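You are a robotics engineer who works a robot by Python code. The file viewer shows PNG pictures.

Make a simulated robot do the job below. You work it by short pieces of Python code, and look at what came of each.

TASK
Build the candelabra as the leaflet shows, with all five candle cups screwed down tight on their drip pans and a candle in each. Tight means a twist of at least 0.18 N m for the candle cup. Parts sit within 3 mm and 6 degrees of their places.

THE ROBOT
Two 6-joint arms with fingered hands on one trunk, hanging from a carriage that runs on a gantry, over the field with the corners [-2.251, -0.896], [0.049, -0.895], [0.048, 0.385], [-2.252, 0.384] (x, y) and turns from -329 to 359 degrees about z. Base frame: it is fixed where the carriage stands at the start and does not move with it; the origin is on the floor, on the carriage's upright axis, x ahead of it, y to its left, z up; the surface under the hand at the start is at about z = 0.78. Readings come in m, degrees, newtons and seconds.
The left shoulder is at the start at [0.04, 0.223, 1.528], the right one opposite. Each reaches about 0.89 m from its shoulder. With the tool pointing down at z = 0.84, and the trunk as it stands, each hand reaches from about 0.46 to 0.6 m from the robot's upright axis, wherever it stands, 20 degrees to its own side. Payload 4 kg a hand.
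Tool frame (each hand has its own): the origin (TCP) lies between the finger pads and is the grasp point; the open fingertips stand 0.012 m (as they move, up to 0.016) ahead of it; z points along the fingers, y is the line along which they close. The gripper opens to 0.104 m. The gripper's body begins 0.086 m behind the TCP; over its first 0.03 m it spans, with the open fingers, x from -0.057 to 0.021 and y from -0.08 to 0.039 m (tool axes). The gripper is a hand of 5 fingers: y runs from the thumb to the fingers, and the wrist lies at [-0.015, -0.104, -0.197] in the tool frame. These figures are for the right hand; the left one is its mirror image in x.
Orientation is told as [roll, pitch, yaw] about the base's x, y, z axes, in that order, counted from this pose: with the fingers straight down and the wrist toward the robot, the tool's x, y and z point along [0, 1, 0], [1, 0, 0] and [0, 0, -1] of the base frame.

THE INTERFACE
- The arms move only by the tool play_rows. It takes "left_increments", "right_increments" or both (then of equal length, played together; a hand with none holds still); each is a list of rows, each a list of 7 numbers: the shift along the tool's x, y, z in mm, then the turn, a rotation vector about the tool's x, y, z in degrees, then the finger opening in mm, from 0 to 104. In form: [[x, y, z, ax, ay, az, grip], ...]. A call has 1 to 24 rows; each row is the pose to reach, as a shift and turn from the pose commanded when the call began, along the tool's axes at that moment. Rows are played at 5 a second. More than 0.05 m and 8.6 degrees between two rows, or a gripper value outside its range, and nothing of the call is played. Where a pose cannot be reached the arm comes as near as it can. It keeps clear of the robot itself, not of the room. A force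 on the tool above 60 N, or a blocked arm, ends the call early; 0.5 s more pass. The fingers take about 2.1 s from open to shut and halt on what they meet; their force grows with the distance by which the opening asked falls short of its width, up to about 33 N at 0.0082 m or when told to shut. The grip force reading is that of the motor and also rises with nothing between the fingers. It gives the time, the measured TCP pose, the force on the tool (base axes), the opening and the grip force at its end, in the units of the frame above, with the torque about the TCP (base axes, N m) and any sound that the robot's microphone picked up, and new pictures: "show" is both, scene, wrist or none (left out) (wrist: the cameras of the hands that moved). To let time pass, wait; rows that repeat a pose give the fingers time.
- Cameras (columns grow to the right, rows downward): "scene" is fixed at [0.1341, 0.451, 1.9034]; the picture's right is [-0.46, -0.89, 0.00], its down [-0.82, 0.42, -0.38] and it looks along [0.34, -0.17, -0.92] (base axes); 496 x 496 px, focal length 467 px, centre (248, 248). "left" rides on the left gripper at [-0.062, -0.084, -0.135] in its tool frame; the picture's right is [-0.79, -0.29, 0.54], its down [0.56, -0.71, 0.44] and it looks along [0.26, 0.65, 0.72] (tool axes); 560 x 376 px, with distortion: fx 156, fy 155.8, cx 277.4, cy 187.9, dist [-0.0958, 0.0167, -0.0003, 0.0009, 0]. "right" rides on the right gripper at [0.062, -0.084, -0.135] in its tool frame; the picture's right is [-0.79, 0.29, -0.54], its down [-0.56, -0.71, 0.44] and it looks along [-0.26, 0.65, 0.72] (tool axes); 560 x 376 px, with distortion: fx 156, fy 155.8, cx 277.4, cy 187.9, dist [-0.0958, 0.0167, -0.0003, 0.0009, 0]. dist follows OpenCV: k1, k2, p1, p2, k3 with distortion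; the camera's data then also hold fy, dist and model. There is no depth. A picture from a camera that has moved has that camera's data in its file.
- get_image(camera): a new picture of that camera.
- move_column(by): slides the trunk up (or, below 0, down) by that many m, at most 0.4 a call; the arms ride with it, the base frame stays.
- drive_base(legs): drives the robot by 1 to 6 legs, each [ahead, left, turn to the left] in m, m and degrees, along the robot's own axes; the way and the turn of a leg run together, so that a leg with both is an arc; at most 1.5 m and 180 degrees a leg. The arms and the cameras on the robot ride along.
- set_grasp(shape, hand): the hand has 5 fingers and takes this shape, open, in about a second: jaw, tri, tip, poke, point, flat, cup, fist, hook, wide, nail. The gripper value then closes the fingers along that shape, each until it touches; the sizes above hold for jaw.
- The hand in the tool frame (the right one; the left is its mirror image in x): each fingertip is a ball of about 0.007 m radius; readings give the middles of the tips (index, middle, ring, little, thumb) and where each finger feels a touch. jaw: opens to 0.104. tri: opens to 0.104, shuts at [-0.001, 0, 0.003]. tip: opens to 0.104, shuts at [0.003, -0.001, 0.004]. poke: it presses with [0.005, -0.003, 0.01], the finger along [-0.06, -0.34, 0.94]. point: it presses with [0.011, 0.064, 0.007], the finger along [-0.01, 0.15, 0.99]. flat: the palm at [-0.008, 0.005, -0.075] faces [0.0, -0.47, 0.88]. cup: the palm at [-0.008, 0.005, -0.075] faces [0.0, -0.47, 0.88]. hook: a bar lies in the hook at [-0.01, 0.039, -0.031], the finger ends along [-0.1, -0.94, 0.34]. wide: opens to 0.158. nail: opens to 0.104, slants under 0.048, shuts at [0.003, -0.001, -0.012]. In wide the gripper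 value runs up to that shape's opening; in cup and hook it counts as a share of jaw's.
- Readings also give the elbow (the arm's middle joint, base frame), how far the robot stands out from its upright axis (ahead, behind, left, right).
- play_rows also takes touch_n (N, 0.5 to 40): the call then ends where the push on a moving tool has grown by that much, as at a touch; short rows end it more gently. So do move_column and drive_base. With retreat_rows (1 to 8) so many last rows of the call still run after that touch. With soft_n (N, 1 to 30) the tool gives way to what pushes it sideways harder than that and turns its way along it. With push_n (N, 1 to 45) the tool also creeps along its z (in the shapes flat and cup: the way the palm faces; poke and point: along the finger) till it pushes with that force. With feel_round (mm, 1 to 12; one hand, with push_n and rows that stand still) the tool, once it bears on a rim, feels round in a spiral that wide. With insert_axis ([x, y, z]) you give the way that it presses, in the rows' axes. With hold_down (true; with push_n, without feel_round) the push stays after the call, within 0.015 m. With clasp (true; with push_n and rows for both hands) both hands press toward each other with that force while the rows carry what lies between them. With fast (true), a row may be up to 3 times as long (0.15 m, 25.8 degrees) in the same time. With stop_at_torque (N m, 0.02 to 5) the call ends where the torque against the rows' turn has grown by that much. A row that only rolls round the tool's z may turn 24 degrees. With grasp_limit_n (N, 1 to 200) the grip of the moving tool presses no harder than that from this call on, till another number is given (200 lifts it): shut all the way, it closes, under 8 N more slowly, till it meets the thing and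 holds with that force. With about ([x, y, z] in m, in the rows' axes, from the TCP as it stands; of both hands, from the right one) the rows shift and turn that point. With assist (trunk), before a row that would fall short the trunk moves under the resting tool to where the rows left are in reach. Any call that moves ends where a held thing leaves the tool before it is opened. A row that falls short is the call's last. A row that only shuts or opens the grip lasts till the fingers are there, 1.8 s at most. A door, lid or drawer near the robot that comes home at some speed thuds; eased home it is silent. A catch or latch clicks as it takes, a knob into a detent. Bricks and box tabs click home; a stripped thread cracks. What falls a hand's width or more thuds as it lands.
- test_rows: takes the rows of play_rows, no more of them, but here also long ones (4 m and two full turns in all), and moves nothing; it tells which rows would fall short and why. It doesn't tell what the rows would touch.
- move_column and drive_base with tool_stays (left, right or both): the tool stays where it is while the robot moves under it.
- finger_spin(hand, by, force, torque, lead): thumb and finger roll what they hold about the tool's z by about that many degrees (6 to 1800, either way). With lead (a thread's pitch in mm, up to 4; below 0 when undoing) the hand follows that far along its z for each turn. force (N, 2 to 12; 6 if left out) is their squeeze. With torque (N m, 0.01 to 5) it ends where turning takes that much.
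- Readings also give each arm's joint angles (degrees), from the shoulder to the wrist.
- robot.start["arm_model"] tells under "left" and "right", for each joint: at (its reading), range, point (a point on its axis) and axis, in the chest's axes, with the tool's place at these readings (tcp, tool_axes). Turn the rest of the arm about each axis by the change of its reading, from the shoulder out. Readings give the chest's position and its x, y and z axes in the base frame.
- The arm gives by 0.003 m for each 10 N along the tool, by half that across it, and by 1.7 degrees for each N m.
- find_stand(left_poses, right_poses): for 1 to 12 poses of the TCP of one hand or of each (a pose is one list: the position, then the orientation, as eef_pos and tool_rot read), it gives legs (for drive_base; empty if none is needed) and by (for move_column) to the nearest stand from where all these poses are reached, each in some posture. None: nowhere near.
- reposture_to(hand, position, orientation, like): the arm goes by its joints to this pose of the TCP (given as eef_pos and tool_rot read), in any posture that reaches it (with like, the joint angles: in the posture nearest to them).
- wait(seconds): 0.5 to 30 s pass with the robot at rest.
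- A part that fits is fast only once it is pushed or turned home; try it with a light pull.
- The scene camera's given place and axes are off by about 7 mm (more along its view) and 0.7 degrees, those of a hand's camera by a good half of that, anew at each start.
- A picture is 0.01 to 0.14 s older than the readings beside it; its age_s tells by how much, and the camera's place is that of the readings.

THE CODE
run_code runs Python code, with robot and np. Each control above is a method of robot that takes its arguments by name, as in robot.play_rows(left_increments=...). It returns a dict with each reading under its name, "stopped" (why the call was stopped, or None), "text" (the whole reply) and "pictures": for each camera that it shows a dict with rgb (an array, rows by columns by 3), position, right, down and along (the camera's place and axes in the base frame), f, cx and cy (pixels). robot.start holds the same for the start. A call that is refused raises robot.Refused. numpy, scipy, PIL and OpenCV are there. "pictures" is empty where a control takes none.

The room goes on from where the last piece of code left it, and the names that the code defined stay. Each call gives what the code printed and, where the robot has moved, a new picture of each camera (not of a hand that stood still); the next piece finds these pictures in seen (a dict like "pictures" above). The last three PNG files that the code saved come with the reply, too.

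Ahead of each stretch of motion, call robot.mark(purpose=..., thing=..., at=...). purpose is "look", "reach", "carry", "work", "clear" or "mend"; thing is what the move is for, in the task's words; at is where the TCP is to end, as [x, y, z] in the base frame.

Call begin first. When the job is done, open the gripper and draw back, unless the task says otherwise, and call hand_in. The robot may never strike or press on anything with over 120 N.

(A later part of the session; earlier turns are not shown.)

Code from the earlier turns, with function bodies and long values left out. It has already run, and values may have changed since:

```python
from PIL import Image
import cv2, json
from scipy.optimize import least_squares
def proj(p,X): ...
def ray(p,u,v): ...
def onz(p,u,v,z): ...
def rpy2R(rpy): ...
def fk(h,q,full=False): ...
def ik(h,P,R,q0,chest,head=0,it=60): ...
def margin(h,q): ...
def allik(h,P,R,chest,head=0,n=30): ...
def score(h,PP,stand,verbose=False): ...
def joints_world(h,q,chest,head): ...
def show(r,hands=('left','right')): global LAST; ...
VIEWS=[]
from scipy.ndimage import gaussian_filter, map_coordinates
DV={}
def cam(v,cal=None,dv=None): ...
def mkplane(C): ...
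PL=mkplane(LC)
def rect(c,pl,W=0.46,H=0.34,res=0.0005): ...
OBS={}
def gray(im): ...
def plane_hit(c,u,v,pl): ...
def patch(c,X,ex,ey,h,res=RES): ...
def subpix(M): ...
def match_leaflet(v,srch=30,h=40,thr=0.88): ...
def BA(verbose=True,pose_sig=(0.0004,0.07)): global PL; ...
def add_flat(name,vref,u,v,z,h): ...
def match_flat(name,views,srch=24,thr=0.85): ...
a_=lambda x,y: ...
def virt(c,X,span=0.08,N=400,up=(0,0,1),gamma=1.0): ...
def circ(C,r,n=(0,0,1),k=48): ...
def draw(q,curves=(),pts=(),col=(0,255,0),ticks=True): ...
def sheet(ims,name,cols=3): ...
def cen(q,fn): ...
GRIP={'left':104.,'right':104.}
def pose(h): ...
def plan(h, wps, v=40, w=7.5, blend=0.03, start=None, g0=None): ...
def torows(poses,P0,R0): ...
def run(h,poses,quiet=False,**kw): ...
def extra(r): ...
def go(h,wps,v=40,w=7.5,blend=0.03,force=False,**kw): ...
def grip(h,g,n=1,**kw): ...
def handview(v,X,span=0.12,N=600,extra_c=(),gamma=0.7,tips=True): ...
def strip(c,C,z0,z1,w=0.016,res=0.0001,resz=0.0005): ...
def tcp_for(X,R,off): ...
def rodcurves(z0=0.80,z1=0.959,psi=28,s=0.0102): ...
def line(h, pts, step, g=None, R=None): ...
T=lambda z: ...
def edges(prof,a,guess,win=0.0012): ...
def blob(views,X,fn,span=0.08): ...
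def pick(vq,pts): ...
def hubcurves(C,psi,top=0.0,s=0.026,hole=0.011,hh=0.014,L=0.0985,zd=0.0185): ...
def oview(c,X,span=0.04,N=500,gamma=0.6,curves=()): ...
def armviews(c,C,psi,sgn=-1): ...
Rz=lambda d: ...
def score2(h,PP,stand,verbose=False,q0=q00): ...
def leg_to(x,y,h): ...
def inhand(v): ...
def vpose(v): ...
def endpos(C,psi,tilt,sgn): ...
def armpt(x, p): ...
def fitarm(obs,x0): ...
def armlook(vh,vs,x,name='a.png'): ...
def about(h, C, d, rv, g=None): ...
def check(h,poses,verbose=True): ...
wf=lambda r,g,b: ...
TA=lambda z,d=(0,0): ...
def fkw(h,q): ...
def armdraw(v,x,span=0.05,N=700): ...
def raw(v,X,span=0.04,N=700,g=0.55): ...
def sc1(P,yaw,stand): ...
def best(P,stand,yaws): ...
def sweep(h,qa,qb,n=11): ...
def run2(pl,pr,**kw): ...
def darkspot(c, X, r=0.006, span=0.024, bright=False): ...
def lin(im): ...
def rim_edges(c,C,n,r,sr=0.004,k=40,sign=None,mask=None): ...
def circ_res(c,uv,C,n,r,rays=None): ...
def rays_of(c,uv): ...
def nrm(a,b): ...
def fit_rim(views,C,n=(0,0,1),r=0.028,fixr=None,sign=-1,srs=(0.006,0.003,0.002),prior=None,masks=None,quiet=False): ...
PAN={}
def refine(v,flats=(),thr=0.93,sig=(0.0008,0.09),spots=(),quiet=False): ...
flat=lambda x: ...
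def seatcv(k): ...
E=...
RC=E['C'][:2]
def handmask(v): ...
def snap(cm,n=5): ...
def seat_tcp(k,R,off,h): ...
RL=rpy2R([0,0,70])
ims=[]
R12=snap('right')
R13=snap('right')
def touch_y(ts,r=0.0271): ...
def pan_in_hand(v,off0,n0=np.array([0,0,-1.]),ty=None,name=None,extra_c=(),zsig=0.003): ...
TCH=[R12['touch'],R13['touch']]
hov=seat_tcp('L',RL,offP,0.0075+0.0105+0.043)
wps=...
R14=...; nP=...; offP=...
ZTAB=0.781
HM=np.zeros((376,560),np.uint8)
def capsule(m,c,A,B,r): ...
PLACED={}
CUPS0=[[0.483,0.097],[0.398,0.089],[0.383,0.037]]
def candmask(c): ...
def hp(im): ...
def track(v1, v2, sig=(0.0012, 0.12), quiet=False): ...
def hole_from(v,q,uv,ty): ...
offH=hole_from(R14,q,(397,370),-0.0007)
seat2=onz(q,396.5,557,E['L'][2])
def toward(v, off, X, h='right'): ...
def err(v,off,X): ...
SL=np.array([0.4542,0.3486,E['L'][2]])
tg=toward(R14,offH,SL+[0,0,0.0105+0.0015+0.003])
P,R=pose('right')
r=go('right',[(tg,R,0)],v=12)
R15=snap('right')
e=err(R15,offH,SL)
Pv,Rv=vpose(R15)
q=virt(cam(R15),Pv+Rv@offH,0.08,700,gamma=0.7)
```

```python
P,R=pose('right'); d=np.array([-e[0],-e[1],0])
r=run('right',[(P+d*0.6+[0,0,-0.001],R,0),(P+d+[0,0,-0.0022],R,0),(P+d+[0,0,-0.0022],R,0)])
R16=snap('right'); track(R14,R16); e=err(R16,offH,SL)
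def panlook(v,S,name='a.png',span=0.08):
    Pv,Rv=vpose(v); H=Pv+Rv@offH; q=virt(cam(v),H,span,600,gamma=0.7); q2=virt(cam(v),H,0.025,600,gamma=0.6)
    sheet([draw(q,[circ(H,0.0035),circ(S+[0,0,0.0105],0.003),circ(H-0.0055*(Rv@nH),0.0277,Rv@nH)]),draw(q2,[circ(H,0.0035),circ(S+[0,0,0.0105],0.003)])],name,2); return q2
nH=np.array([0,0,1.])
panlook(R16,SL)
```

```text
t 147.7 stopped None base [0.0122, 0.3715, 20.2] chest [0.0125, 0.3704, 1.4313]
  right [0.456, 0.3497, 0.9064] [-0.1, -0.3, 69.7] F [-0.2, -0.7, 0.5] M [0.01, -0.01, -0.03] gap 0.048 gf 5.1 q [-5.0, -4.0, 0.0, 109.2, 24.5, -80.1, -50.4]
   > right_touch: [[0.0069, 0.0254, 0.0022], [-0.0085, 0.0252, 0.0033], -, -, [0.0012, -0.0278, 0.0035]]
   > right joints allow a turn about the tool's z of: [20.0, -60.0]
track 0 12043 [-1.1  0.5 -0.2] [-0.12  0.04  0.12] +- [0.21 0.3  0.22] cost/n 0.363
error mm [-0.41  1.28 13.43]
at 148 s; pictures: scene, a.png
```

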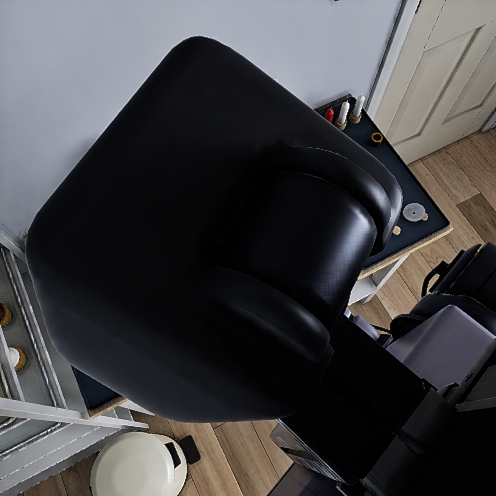

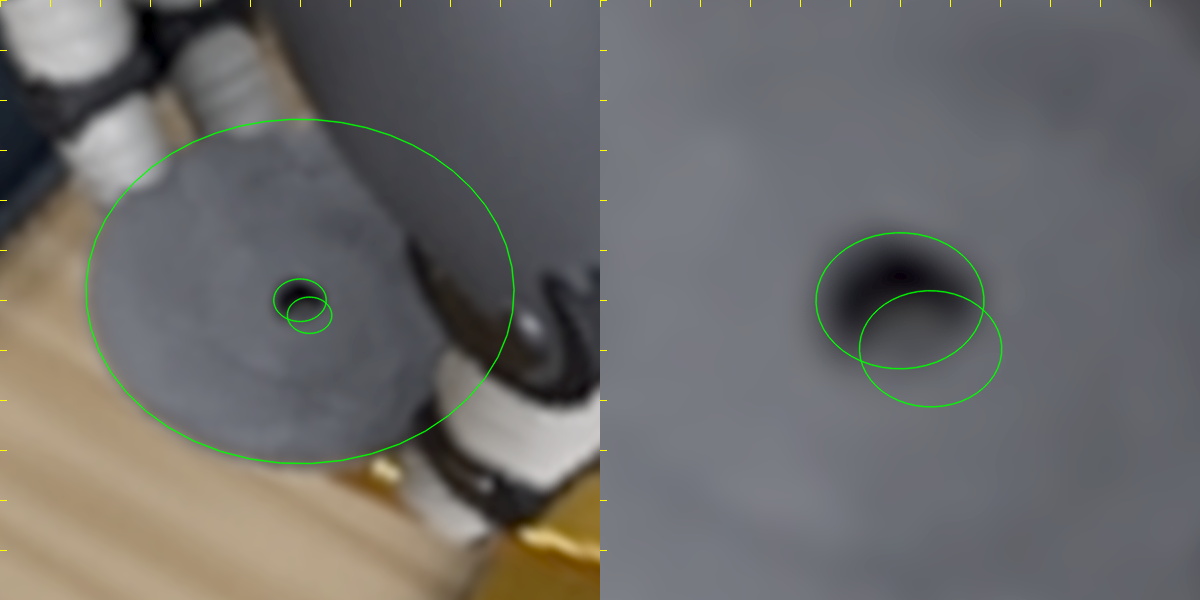

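```python
P,R=pose('right'); d=np.array([0.0003,-0.001,0])
ps=[(P+d,R,0)]*2+[(P+d+[0,0,-z*1e-3],R,0) for z in (1,2,3,4.2,5.5,7,8.5,10,11.2,12)]
r=run('right',ps,touch_n=2.2); print(r['right_fingertips'])
R17=snap('right'); track(R14,R17); e=err(R17,offH,SL); panlook(R17,SL)
```

```text
t 151.0 stopped stopped in row 12 (right hand): the force on the tool changed by as much as was asked; the commanded pose now lies on the row's line, as far along as the tool got base [0.0122, 0.3715, 20.2] chest [0.0122, 0.3701, 1.4313]
  right [0.4537, 0.3468, 0.8943] [-0.1, -0.2, 69.7] F [-0.8, -1.6, -0.1] M [-0.03, -0.02, 0.02] gap 0.0364 gf 4.6 q [-5.3, -3.6, 0.0, 107.2, 25.0, -78.1, -51.3]
   > right_touch: [[0.0062, 0.0278, -0.0129], -, -, -, [0.0003, -0.0221, 0.0012]]
   > right joints allow a turn about the tool's z of: [20.0, -70.0]
   > stopped in row 12 (right hand): the force on the tool changed by as much as was asked; the commanded pose now lies on the row's line, as far along as the tool got
[[0.0076, 0.0234, 0.004], [-0.0103, 0.0226, 0.0032], [-0.0269, -0.005, -0.064], [-0.0437, -0.0077, -0.0698], [0.0007, -0.0284, 0.0036]]
track 0 11849 [-0.2  0.6 -0.5] [-0.1   0.02  0.12] +- [0.2  0.28 0.22] cost/n 0.446
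error mm [-1.75 -1.58  1.  ]
at 151 s; pictures: scene, right, a.png
```

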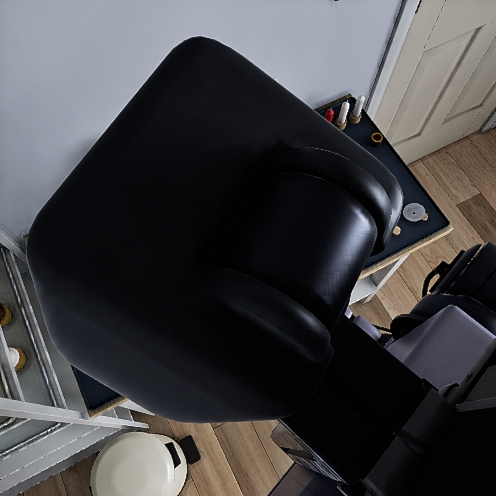

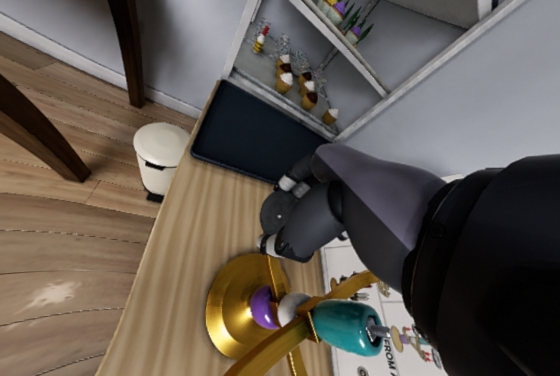

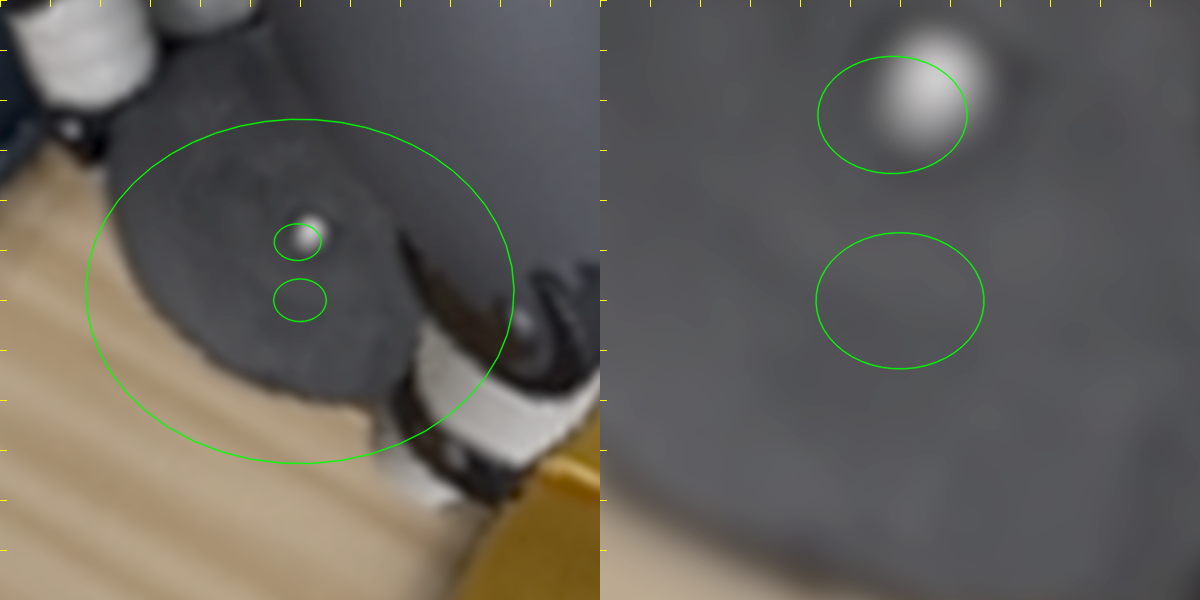

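```python
c=cam(R17); c['_lin']=(c['rgb'].astype(np.float32)/255)**1.3; Pv,Rv=vpose(R17)
H0=Pv+Rv@offH; q=virt(c,H0,0.08,600); qq=virt(c,H0+[0,0,0.012],0.085,1000,gamma=0.6)
pts=np.array([(106,170),(112,215),(130,270),(165,322),(210,362),(270,392),(330,404),(360,402),(135,102),(165,58)],float)
d=np.array([ray(q,*p) for p in pts]); hole=np.array([310,234.])
tc=[Pv+Rv@np.array(t) for t in (R17['touch'][0],R17['touch'][4])]
def f(x):
    n=nrm(*x[3:5]); e=circ_res(q,pts,x[:3],n,0.0277,d)/4; e[-2:]*=0.4
    o=[(proj(q,x[:3]-0.0055*n)[0]-hole)/3]
    for t in tc:
        v=t-x[:3]; o.append([(v@n+0.002)/0.002,(np.linalg.norm(v-n*(v@n))-0.027)/0.001])
    return np.r_[e,np.concatenate(o)]
s=least_squares(f,np.r_[H0+[0,0,0.014],-0.1,-0.3],x_scale=[1e-3]*3+[0.03]*2); x=s.x; n=nrm(*x[3:5])
print(np.round(x[:3],4),'hole',np.round(x[:3]-0.0055*n,4),'n',np.round(n,3),'tool',np.round(Rv.T@n,3),'tilt',np.degrees(np.arccos(n[2])),np.round(s.fun,1))
Image.fromarray(draw(qq,[circ(x[:3],0.0277,n),circ(x[:3]-0.0055*n,0.0035,n)],tc)).save('a.png')
Image.fromarray(virt(c,H0+[0,0,0.011],0.025,600,gamma=0.6)['rgb']).save('b.png')
# has the lower arm turned? its bar in the pictures before and after
sheet([oview(cam(v),np.r_[RC+[-0.012,0.04],0.868],0.08,600,curves=[np.array([np.r_[RC,0],E['L']*[1,1,0]])]) for v in (R16,R17)],'c.png',2)
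```

```text
[0.4593 0.3484 0.8998] hole [0.4588 0.35   0.8945] n [ 0.083 -0.291  0.953] tool [-0.18  -0.243 -0.953] tilt 17.629811756455833 [ 0.5 -0.6 -0.4  0.1  0.4  0.4  0.  -0.7 -0.   1.1 -0.6 -0.9  0.3  1.1
  0.2 -0.4]
at 151 s; pictures: a.png, b.png, c.png
```

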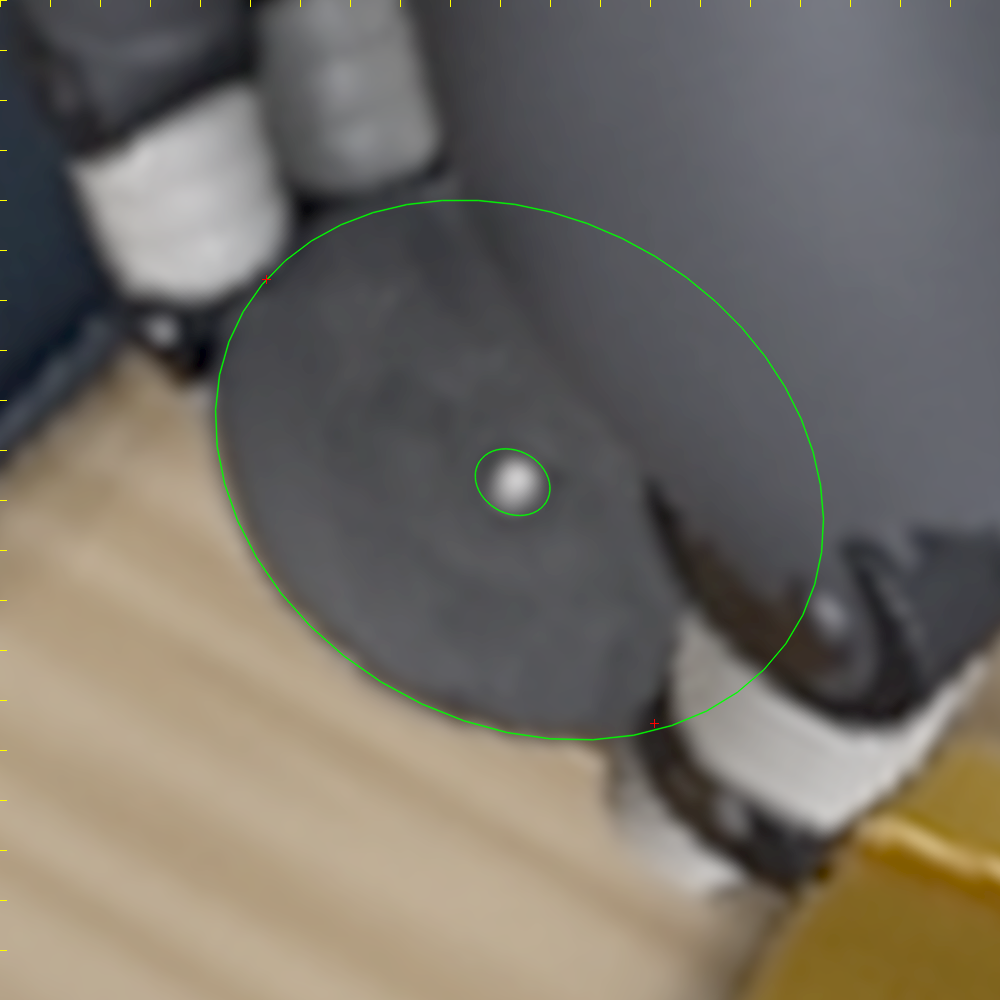

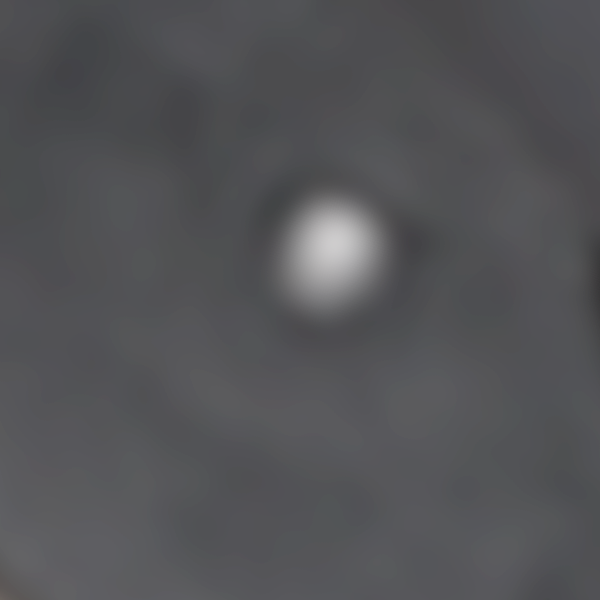

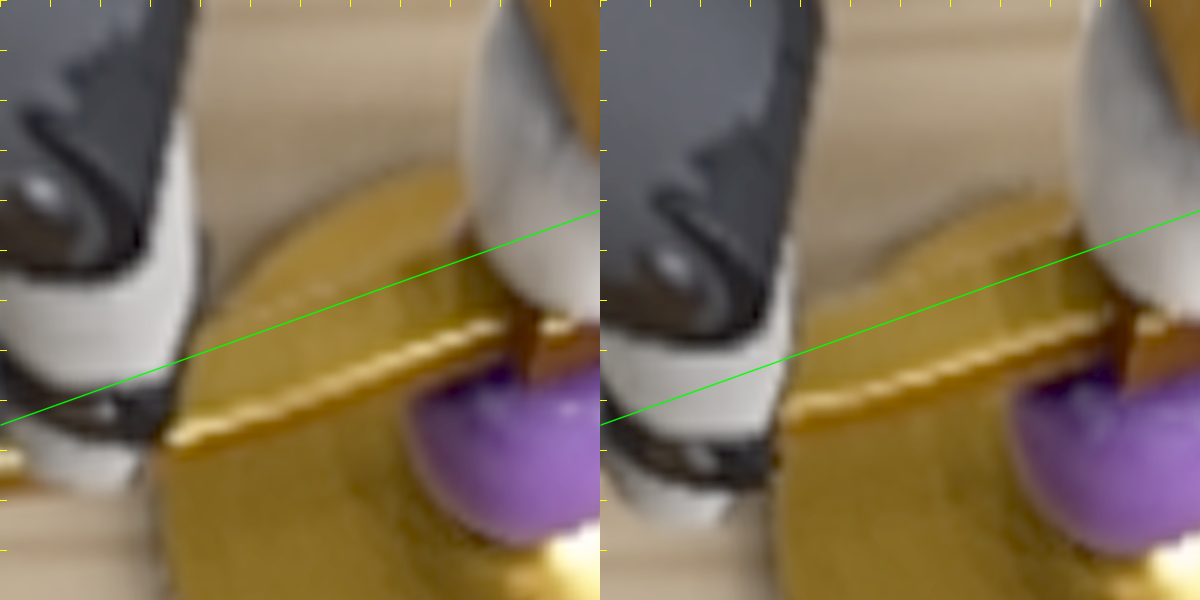

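```python
import inspect
print(GRIP, pose('right'))
```

```text
{'left': 48.0, 'right': 0} (array([0.4537, 0.3468, 0.8943]), array([[-0.93788539,  0.34693354,  0.00284795],
       [ 0.34694084,  0.93788322,  0.00266832],
       [-0.00174532,  0.00349065, -0.99999238]]))
at 151 s; pictures: none, as the robot has not moved
```

```python
v=snap('right'); print(v['id'], v['tcp'], v['touch'], v['tips'])
c=cam(v); q=virt(c,[0.458,0.349,0.893],0.12,900,gamma=0.7)
Image.fromarray(q['rgb']).save('a.png')
Image.fromarray(v['rgb']).resize((1120,752),Image.LANCZOS).save('b.png')
```

```text
79 [0.4537 0.3468 0.8943] [[0.0062, 0.0278, -0.0129], None, None, None, [0.0003, -0.0221, 0.0012]] [[0.0076, 0.0234, 0.004], [-0.0103, 0.0226, 0.0032], [-0.0269, -0.005, -0.064], [-0.0437, -0.0077, -0.0698], [0.0007, -0.0284, 0.0036]]
at 151 s; pictures: a.png, b.png
```

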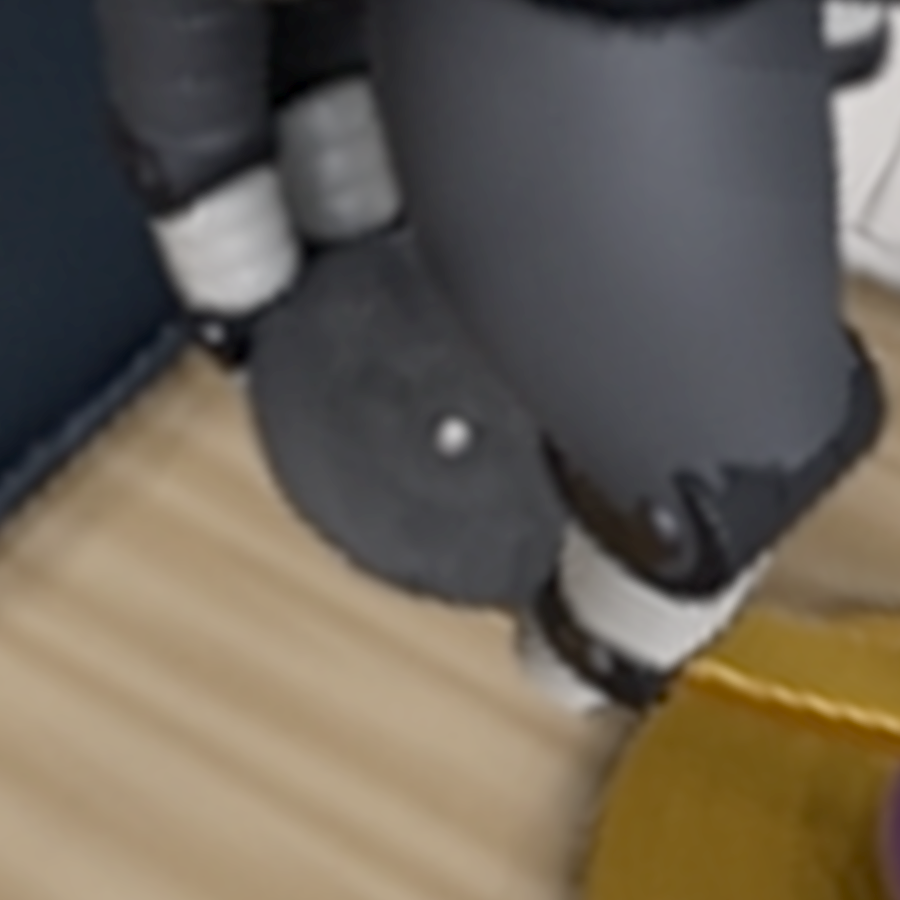

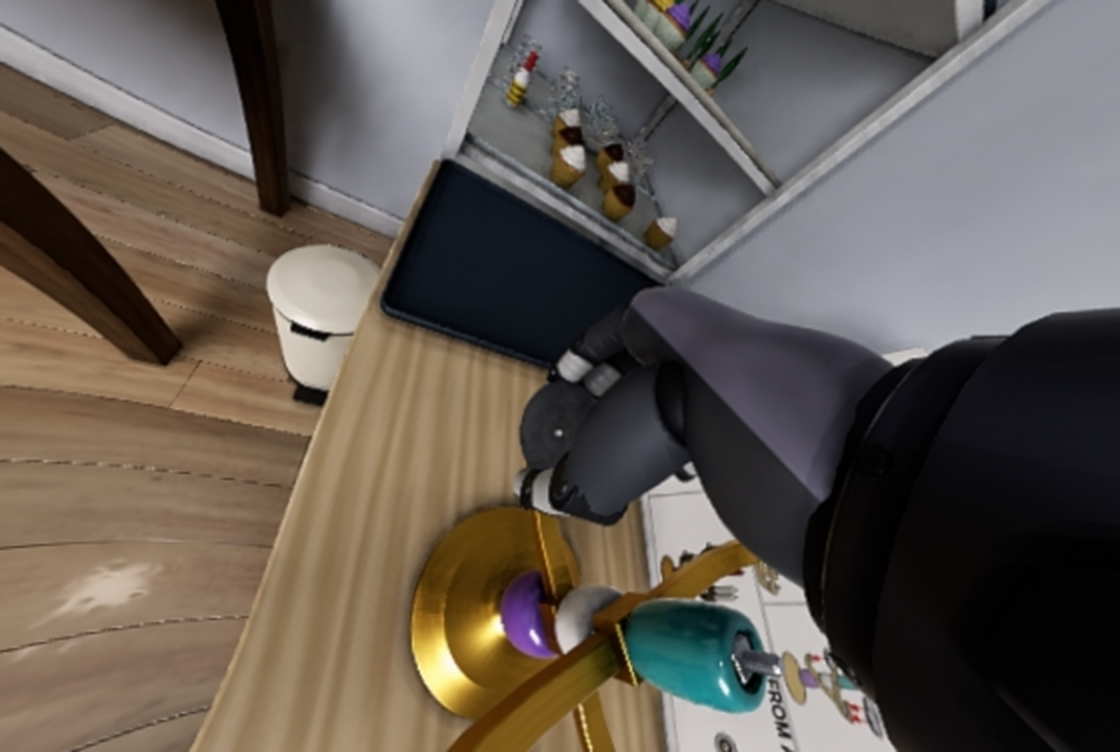

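```python
robot.mark(purpose='mend',thing='drip pan on the left stud',at=[0.4537,0.3468,0.8943])
P,R=pose('right')
r=run('right',[(P,R,g) for g in (38,41,44,47,50,50)])
print(r['right_touch'] if 'right_touch' in r else None, r['right_fingertips'])
v=snap('right'); c=cam(v); q=virt(c,[0.458,0.349,0.893],0.12,900,gamma=0.7)
Image.fromarray(q['rgb']).save('a.png')
```

```text
t 153.5 stopped None base [0.0122, 0.3715, 20.2] chest [0.0125, 0.3703, 1.4313]
  right [0.4544, 0.3476, 0.8949] [-0.1, -0.2, 69.7] F [-0.6, -0.6, 0.1] M [0.01, 0.0, 0.01] gap 0.0505 gf 0.0 q [-5.2, -3.6, 0.0, 107.2, 25.0, -78.1, -51.3]
   > left_mean force: [-0.03, 0.01, -0.1]
   > right_mean force: [-0.48, -0.27, -0.15]
   > right joints allow a turn about the tool's z of: [20.0, -70.0]
None [[0.0081, 0.0321, 0.0036], [-0.01, 0.0322, 0.0031], [-0.0262, -0.0078, -0.0545], [-0.0417, -0.0095, -0.0621], [-0.0004, -0.034, 0.0028]]
at 153 s; pictures: scene, right, a.png
```

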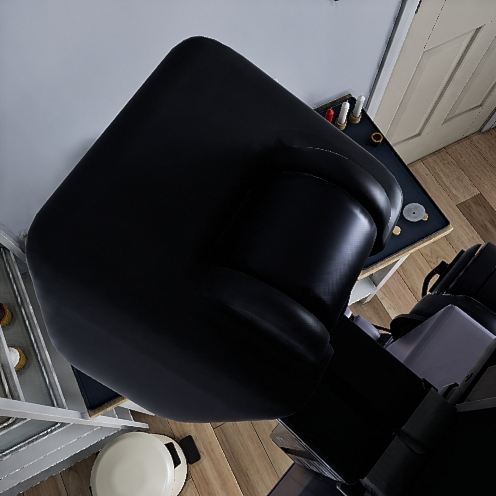

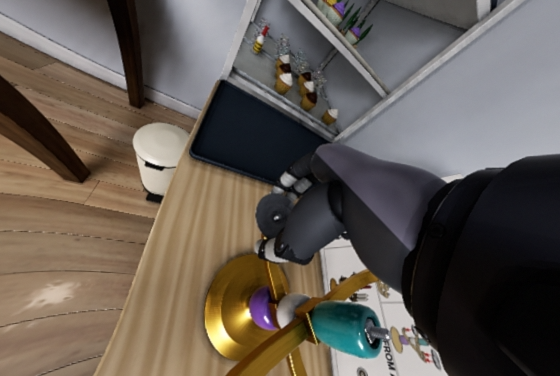

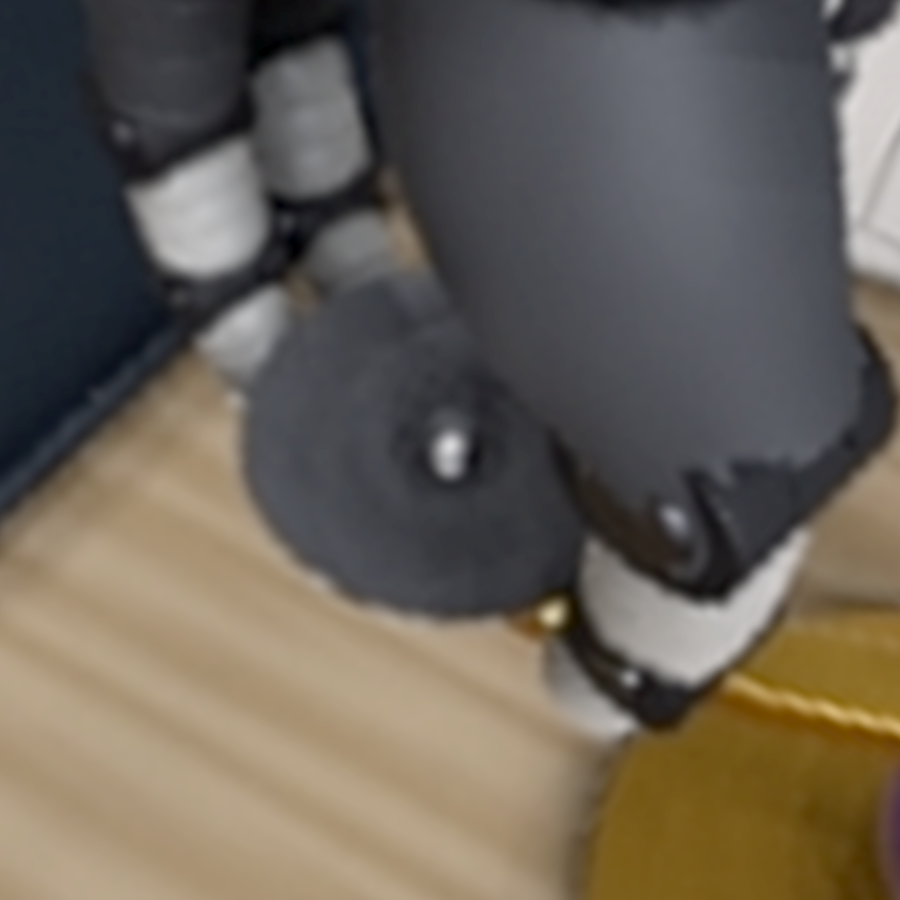

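```python
robot.mark(purpose='clear',thing='drip pan on the left stud',at=[0.4537,0.3468,0.95])
P,R=pose('right')
ps=[(P,R,55),(P,R,60),(P,R,65),(P+[0,0,0.003],R,68),(P+[0,0,0.010],R,70),(P+[0,0,0.022],R,70),(P+[0,0,0.04],R,70),(P+[0,0,0.055],R,70),(P+[0,0,0.06],R,70)]
check('right',ps)
r=run('right',ps)
v=snap('right'); vL1=v; track(VIEWS[[k for k in VIEWS if VIEWS[k]['id']==79][0]] if isinstance(VIEWS,dict) else VIEWS[79],v)
c=cam(v); q=virt(c,[0.458,0.349,0.893],0.12,900,gamma=0.7)
Image.fromarray(q['rgb']).save('a.png')
```

```text
check n=9 margin 19 maxdq 3 min|q6| 78 q2 -4..-3 rack 0.49 err 0.0000 [ -4.  -4.   0. 117.  24. -88. -46.]
t 156.3 stopped None base [0.0122, 0.3715, 20.2] chest [0.0125, 0.3704, 1.4313]
  right [0.456, 0.3479, 0.9537] [-0.1, -0.3, 69.7] F [-0.2, -0.1, 0.7] M [-0.03, 0.0, -0.01] gap 0.0691 gf 0.1 q [-3.9, -4.5, 0.0, 116.6, 23.7, -87.9, -47.0]
   > right joints allow a turn about the tool's z of: [10.0, -50.0]
track 0 16447 [-0.4 -0.2  0.2] [ 0.09 -0.01  0.01] +- [0.28 0.37 0.3 ] cost/n 0.524
at 156 s; pictures: scene, right, a.png
```

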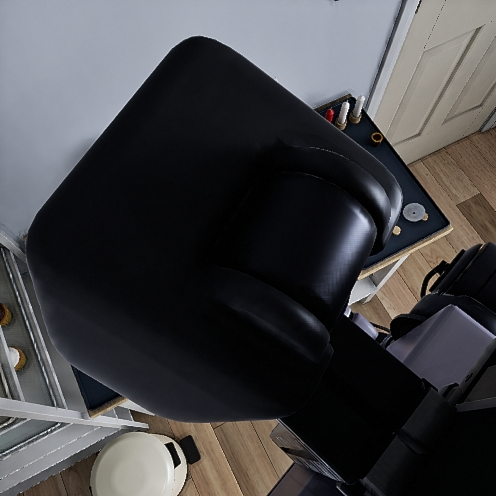

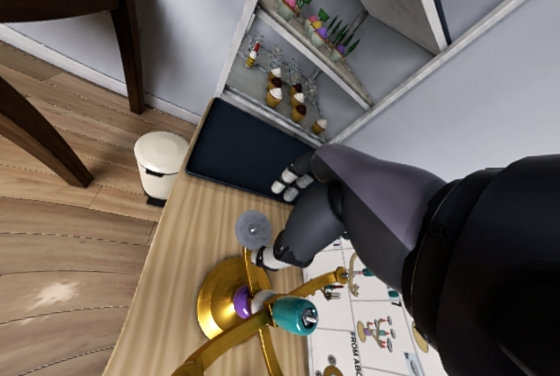

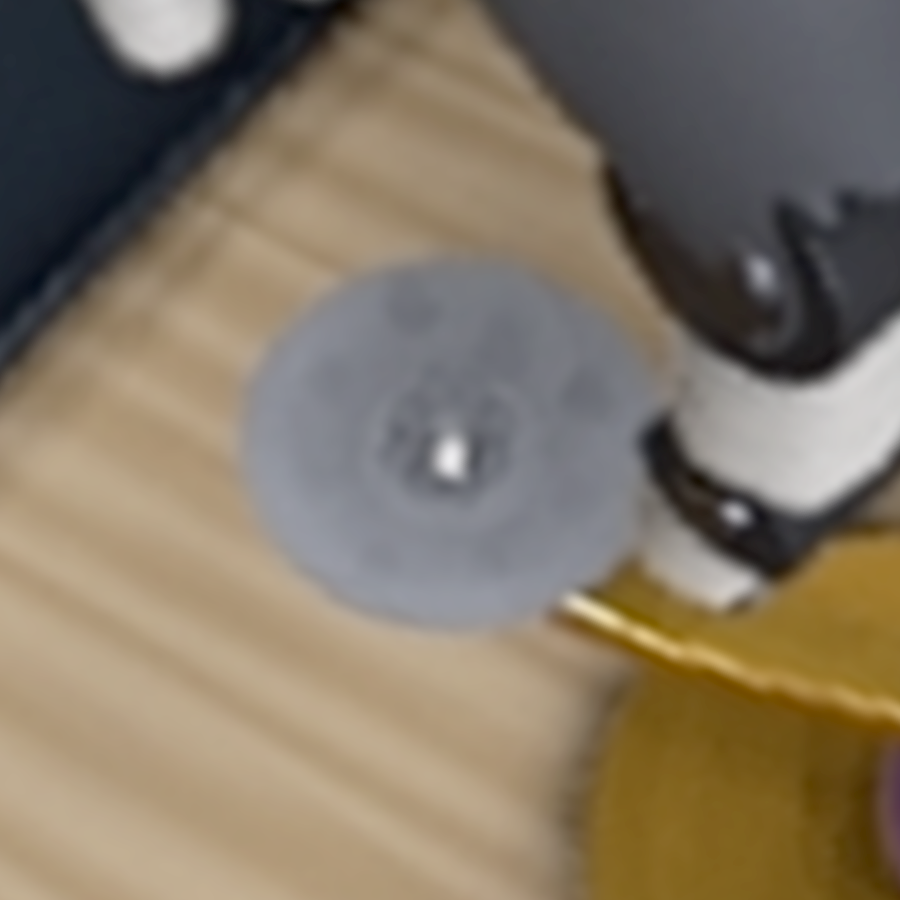

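```python
print(type(VIEWS), len(VIEWS))
def V(i): 
    return [x for x in (VIEWS.values() if isinstance(VIEWS,dict) else VIEWS) if x['id']==i][0]
v=vL1
print(v['id'])
Cp,n_,r_=fit_rim([v],[0.4585,0.349,0.895],fixr=0.0277,masks=[handmask(v)])
Cp,n_,r_=fit_rim([v,V(v['id']-1)],[0.4585,0.349,0.895],masks=[handmask(v),handmask(V(v['id']-1))],srs=(0.003,0.002))
c=cam(v)
ims=[]
for k in 'LFC':
    q=virt(c,E[k]+[0,0,0.005],0.07,450,gamma=0.8); ims.append(draw(q,seatcv(k)+([circ(Cp,r_,n_)] if k=='L' else [])))
sheet(ims,'a.png',3)
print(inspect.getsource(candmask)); print(PLACED, CUPS0); print({k:np.round(x,4) for k,x in E.items()})
print({k:(np.round(p[0],4),np.round(p[1],3)) for k,p in PAN.items()})
```

```text
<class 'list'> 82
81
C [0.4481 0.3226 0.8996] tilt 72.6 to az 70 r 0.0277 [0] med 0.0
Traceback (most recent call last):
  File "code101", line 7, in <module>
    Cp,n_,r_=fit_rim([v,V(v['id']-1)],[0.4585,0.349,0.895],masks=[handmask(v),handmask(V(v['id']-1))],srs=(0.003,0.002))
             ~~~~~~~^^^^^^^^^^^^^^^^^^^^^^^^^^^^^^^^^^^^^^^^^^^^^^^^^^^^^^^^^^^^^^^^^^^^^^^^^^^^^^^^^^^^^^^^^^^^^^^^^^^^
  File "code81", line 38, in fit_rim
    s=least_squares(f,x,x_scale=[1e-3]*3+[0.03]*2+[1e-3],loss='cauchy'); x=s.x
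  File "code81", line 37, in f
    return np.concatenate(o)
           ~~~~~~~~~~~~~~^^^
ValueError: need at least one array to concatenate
at 156 s; pictures: none, as the robot has not moved
```

```python
PLACED['L']=0.008
def chroma(v):
    c=cam(v); a=c['rgb'].astype(np.float32); g=np.clip(0.5+(a[...,2]-a[...,0])/(a.sum(2)+30)*3,0.01,2); c['_lin']=np.dstack([g]*3); c.pop('cam',None); return c
v=vL1
cs=[chroma(v),chroma(V(80))]
print([k for k in cs[0]])
Cp,n_,r_=fit_rim(cs[:1],[0.4585,0.349,0.895],fixr=0.0277,masks=[handmask(v)],srs=(0.004,0.003))
Cp,n_,r_=fit_rim(cs,[0.4585,0.349,0.895],masks=[handmask(v),handmask(V(80))],srs=(0.003,0.002))
c=cam(v)
ims=[]
for k in 'LFC':
    q=virt(c,E[k]+[0,0,0.005],0.07,450,gamma=0.8); ims.append(draw(q,seatcv(k)+([circ(Cp,r_,n_)] if k=='L' else [])))
sheet(ims,'a.png',3)
```

```text
['rgb', 'f', 'cx', 'cy', 'fy', 'dist', 'position', 'right', 'down', 'along', '_lin']
C [0.4578 0.3483 0.8986] tilt 0.8 to az -43 r 0.0277 [34] med 0.3
C [0.4582 0.3486 0.8976] tilt 1.4 to az -66 r 0.0277 [34, 13] med 0.4
at 156 s; pictures: a.png
```

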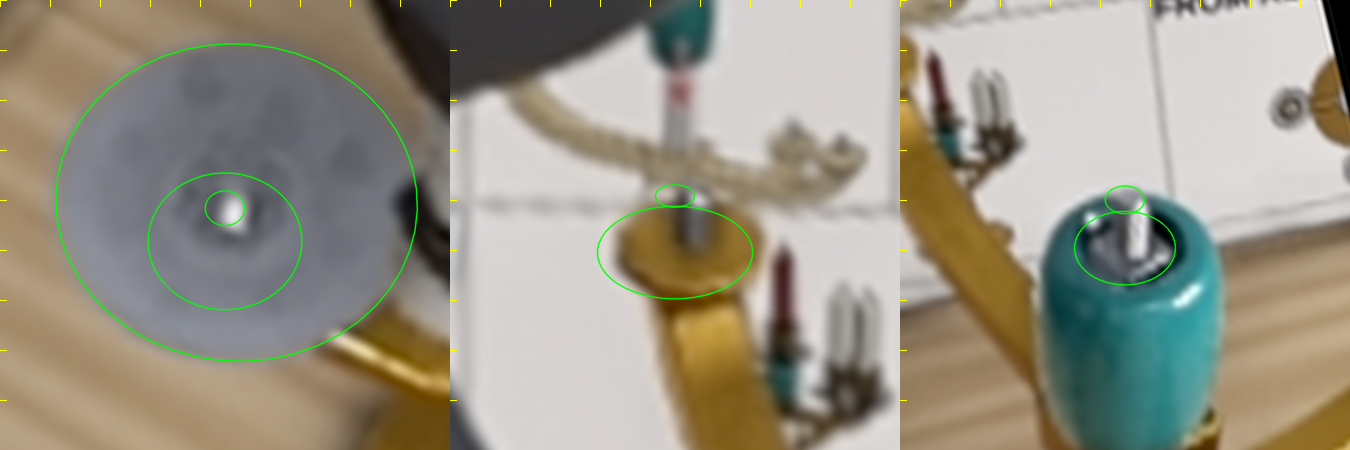

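```python
v=vL1; print(DV[81], DV.get(79), DV.get(80))
refine(v); print(len([k for k in OBS if 81 in OBS[k]]))
for x in VIEWS[-8:]: print(x['id'],x['cam'],x['tcp'],np.round(DV.get(x['id'],np.zeros(6))[:3]*1e3,1))
```

```text
[-0.0004212  -0.00015761  0.00023202  0.00155758 -0.00020288  0.00015427] None None
refined 2 [ 0.2  1.  -0.2] [0.02 0.01 0.05] rms 0.09
2
74 right [ 0.3905 -0.1166  0.8219] [0. 0. 0.]
75 right [0.4563 0.3489 0.9497] [ 0.   0.3 -0.2]
76 right [0.4566 0.3459 0.9089] [-0.7  0.9 -0.7]
77 right [0.456  0.3497 0.9064] [-1.1  0.5 -0.2]
78 right [0.4537 0.3468 0.8943] [-0.2  0.6 -0.5]
79 right [0.4537 0.3468 0.8943] [0. 0. 0.]
80 right [0.4544 0.3476 0.8949] [0. 0. 0.]
81 right [0.456  0.3479 0.9537] [ 0.2  1.  -0.2]
at 156 s; pictures: none, as the robot has not moved
```

```python
DV[81]=np.zeros(6); track(V(75),V(81))
ims=[]
for i in (75,81):
    c=cam(V(i))
    for k in 'FC':
        q=virt(c,E[k]+[0,0,0.005],0.07,400,gamma=0.8); ims.append(draw(q,seatcv(k)))
    q=virt(c,[*RC,0.79],0.17,400,gamma=0.8); ims.append(draw(q,[circ(np.array([*RC,0.787]),0.065)]))
sheet(ims,'a.png',3)
```

```text
track 1555 12809 [-1.1  1.2 -0.7] [-0.1  -0.18  0.13] +- [0.16 0.15 0.14] cost/n 0.159
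at 156 s; pictures: a.png
```

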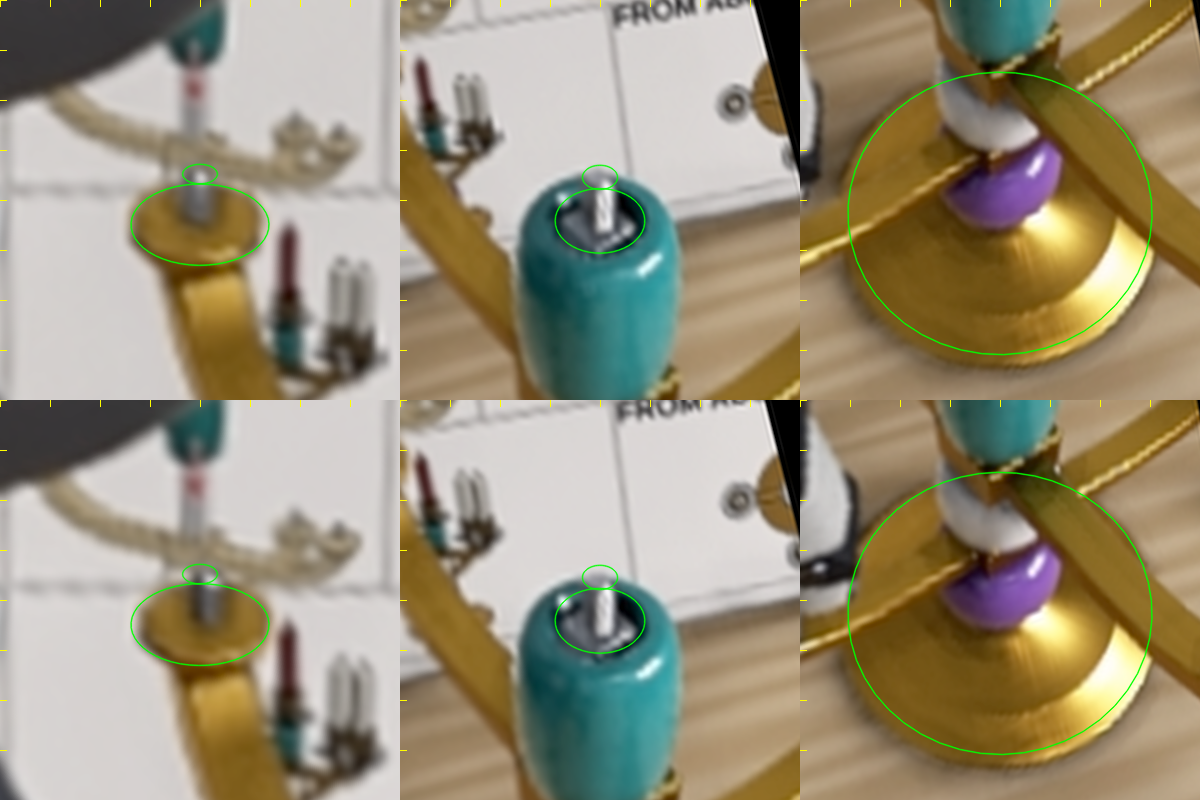

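```python
cs=[chroma(V(81))]
Cp,n_,r_=fit_rim(cs,[0.4585,0.349,0.895],fixr=0.0277,masks=[handmask(V(81))],srs=(0.004,0.003))
E['L']=np.array([Cp[0],Cp[1],E['L'][2]]); a=np.array(RC)*2-E['L'][:2]; E['R']=np.array([a[0],a[1],E['R'][2]]); print(E['L'],E['R'])
T=np.array([0.4763,-0.0862,0.83])
robot.mark(purpose='reach',thing='second drip pan',at=[0.4763,-0.0862,0.797])
wps=[([0.455,0.33,0.99],[0,0,68],68),([0.455,0.26,1.008],[0,0,60],66),([0.46,0.13,1.0],[0,0,30],64),([0.472,-0.05,0.90],[0,0,3],64),(T,[0,0,0],64)]
ps=plan('right',wps,40,7.5,0.03); ps+=[ps[-1]]
print(check('right',ps))
t=robot.test_rows(right_increments=torows(ps[:24],*pose('right'))); print(t['text'][:600])
```

```text
C [0.4572 0.3494 0.8977] tilt 0.6 to az -39 r 0.0277 [34] med 0.31
[0.45721131 0.34944221 0.8877    ] [0.51878869 0.16175779 0.8872    ]
check n=17 margin 12 maxdq 18 min|q6| 19 q2 -2..66 rack 0.50 err 0.0000 [-33.  44.   0.  83.  20. -19.  38.]
True
every row is in reach
right fingertips at the last pose, as now bent (base frame): [[0.519, -0.077, 0.828], [0.519, -0.096, 0.828], [0.47, -0.112, 0.887], [0.467, -0.128, 0.894], [0.434, -0.086, 0.829]]
at 156 s; pictures: scene
```

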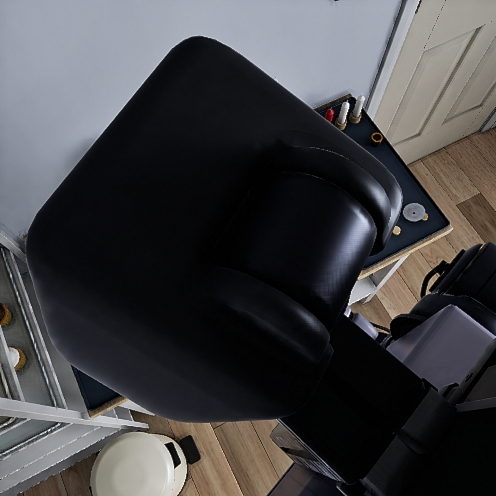

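```python
r=run('right',ps)
v=snap('right'); vP=v
refine(v,flats=('st1','st2'),spots=('pan1','pan3'))
c=cam(v); C,n,rr=PAN[2]
C2,n2,r2=fit_rim([v],C,n,fixr=0.0277,masks=[handmask(v)],srs=(0.004,0.0025),prior=lambda x:[(x[2]-C[2])/0.001])
q=virt(c,C,0.14,900,gamma=0.7); Image.fromarray(draw(q,[circ(C2,r2,n2)])).save('a.png')
print(vpose(v)[0], r['right_fingertips'])
```

```text
t 159.9 stopped None base [0.0122, 0.3715, 20.2] chest [0.0124, 0.3704, 1.4313]
  right [0.4758, -0.0852, 0.8301] [0.2, 0.1, 0.6] F [0.2, -0.1, 0.9] M [-0.01, -0.04, -0.01] gap 0.0648 gf 0.1 q [-32.0, 44.2, 0.0, 83.8, 22.0, -19.3, 35.2]
   > right joints allow a turn about the tool's z of: [190.0, 0.0]
refined 6 [0.4 0.4 0.6] [ 0.04 -0.01 -0.07] rms 0.21
C [ 0.4764 -0.0869  0.7932] tilt 6.9 to az 86 r 0.0277 [34] med 0.77
[ 0.47617313 -0.08475197  0.83065414] [[0.0093, 0.0388, 0.0042], [-0.0104, 0.0402, 0.0036], [-0.0259, -0.0071, -0.0561], [-0.0417, -0.0095, -0.0621], [-0.0007, -0.0409, 0.0027]]
at 160 s; pictures: scene, right, a.png
```

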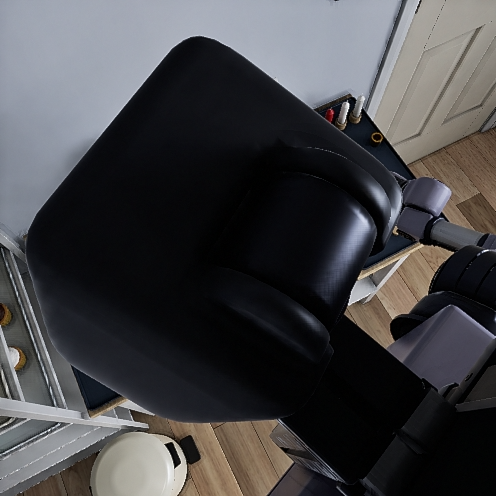

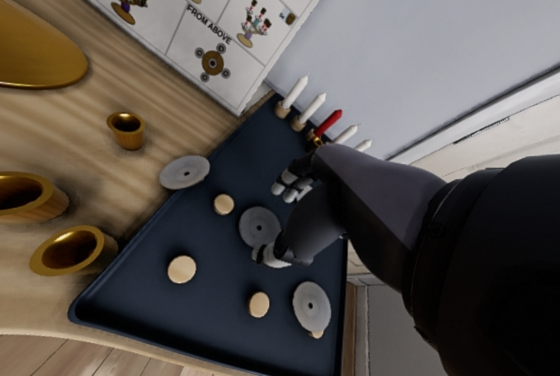

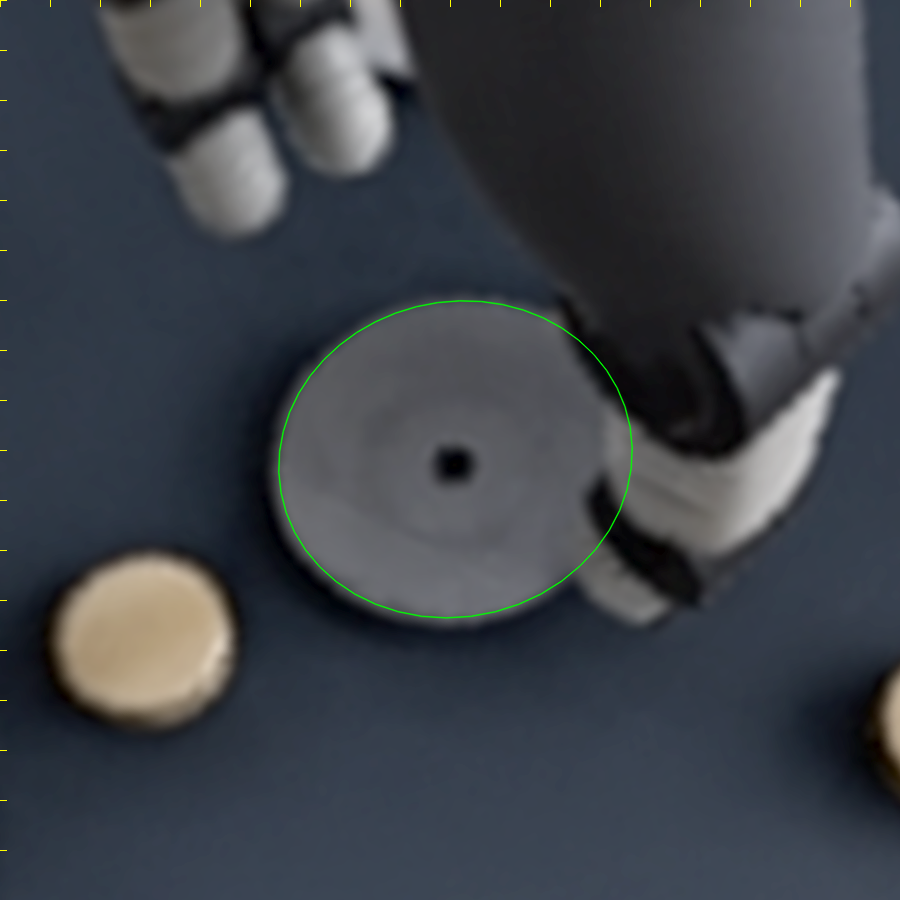

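```python
Pv,Rv=vpose(vP); P,R=pose('right'); d=Pv-P
Rg=rpy2R([0,0.7,-3])
print('thumb/index z', (Rg@np.array([0,-0.035,0.0028]))[2], (Rg@np.array([0.008,0.034,0.0038]))[2],(Rg@np.array([-0.01,0.034,0.0032]))[2])
T=np.array([0.4764,-0.0865,0.7965])-Rg@np.array([0,-0.001,0])-d*0.5
ps=plan('right',[(T+[0,0,0.006],Rg,62)],12,5,0.01)+[(T+[0,0,z],Rg,62) for z in (0.004,0.002,0.001,0,0,0)]
check('right',ps)
r=run('right',ps,touch_n=3)
print(T,r['right_fingertips'],r.get('right_touch'))
```

```text
thumb/index z -0.002372196005815615 -0.004215094433108121 -0.0036151392113118507
check n=10 margin 34 maxdq 2 min|q6| 19 q2 39..44 rack 0.85 err 0.0000 [-26.  39.   0.  76.  22. -19.  32.]
t 162.5 stopped None base [0.0122, 0.3715, 20.2] chest [0.0124, 0.3703, 1.4313]
  right [0.479, -0.0857, 0.7978] [0.0, 0.4, -3.3] F [0.2, -1.5, 0.2] M [-0.01, 0.0, 0.0] gap 0.0627 gf 0.0 q [-25.5, 38.4, 0.0, 76.0, 21.3, -19.4, 31.4]
   > left_mean force: [-0.59, -0.04, -0.17]
   > right_mean force: [-0.2, 0.03, 0.08]
   > right joints allow a turn about the tool's z of: [150.0, 0.0]
[ 0.47721199 -0.08677635  0.79621071] [[0.0087, 0.0384, 0.0041], [-0.0102, 0.0384, 0.0041], [-0.0259, -0.0071, -0.0561], [-0.0417, -0.0095, -0.0621], [-0.0006, -0.0394, 0.0031]] None
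at 163 s; pictures: scene, right
```

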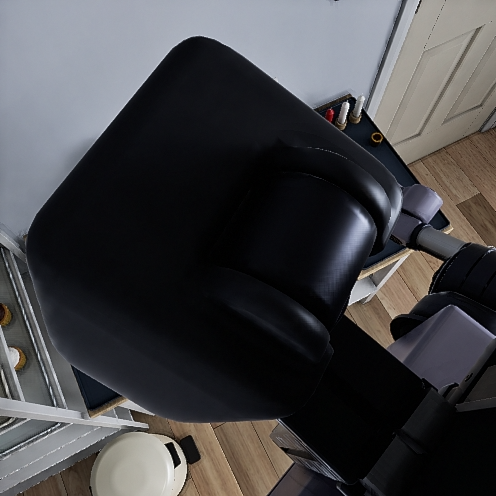

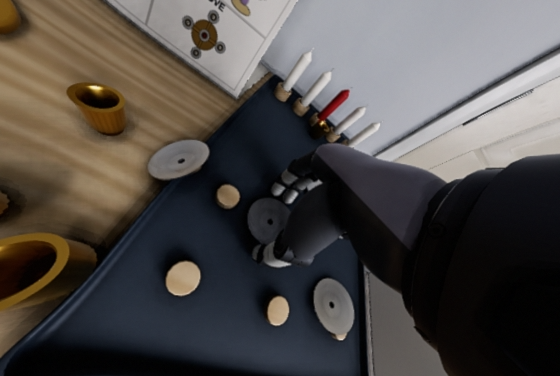

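```python
v=snap('right'); vQ=v
refine(v,flats=('st1','st2'),spots=('pan1','pan3'))
Pv,Rv=vpose(v); print(Pv,[np.round(Pv+Rv@np.array(v['tips'][i]),4) for i in (0,1,4)])
C2,n2,r2=fit_rim([vP,v],C2,n2,masks=[handmask(vP),handmask(v)],srs=(0.003,0.0025))
c=cam(v); q=virt(c,C2,0.12,800,gamma=0.7); Image.fromarray(draw(q,[circ(C2,r2,n2)])).save('a.png')
```

```text
refined 5 [-0.2 -1.2 -0.7] [-0.03  0.   -0.01] rms 0.23
[ 0.47883783 -0.08690082  0.79713757] [array([ 0.5176, -0.0804,  0.7928]), array([ 0.5166, -0.0993,  0.7928]), array([ 0.4394, -0.0852,  0.7943])]
C [ 0.4783 -0.0879  0.7894] tilt 7.4 to az 97 r 0.0279 [34, 25] med 0.58
at 163 s; pictures: a.png
```

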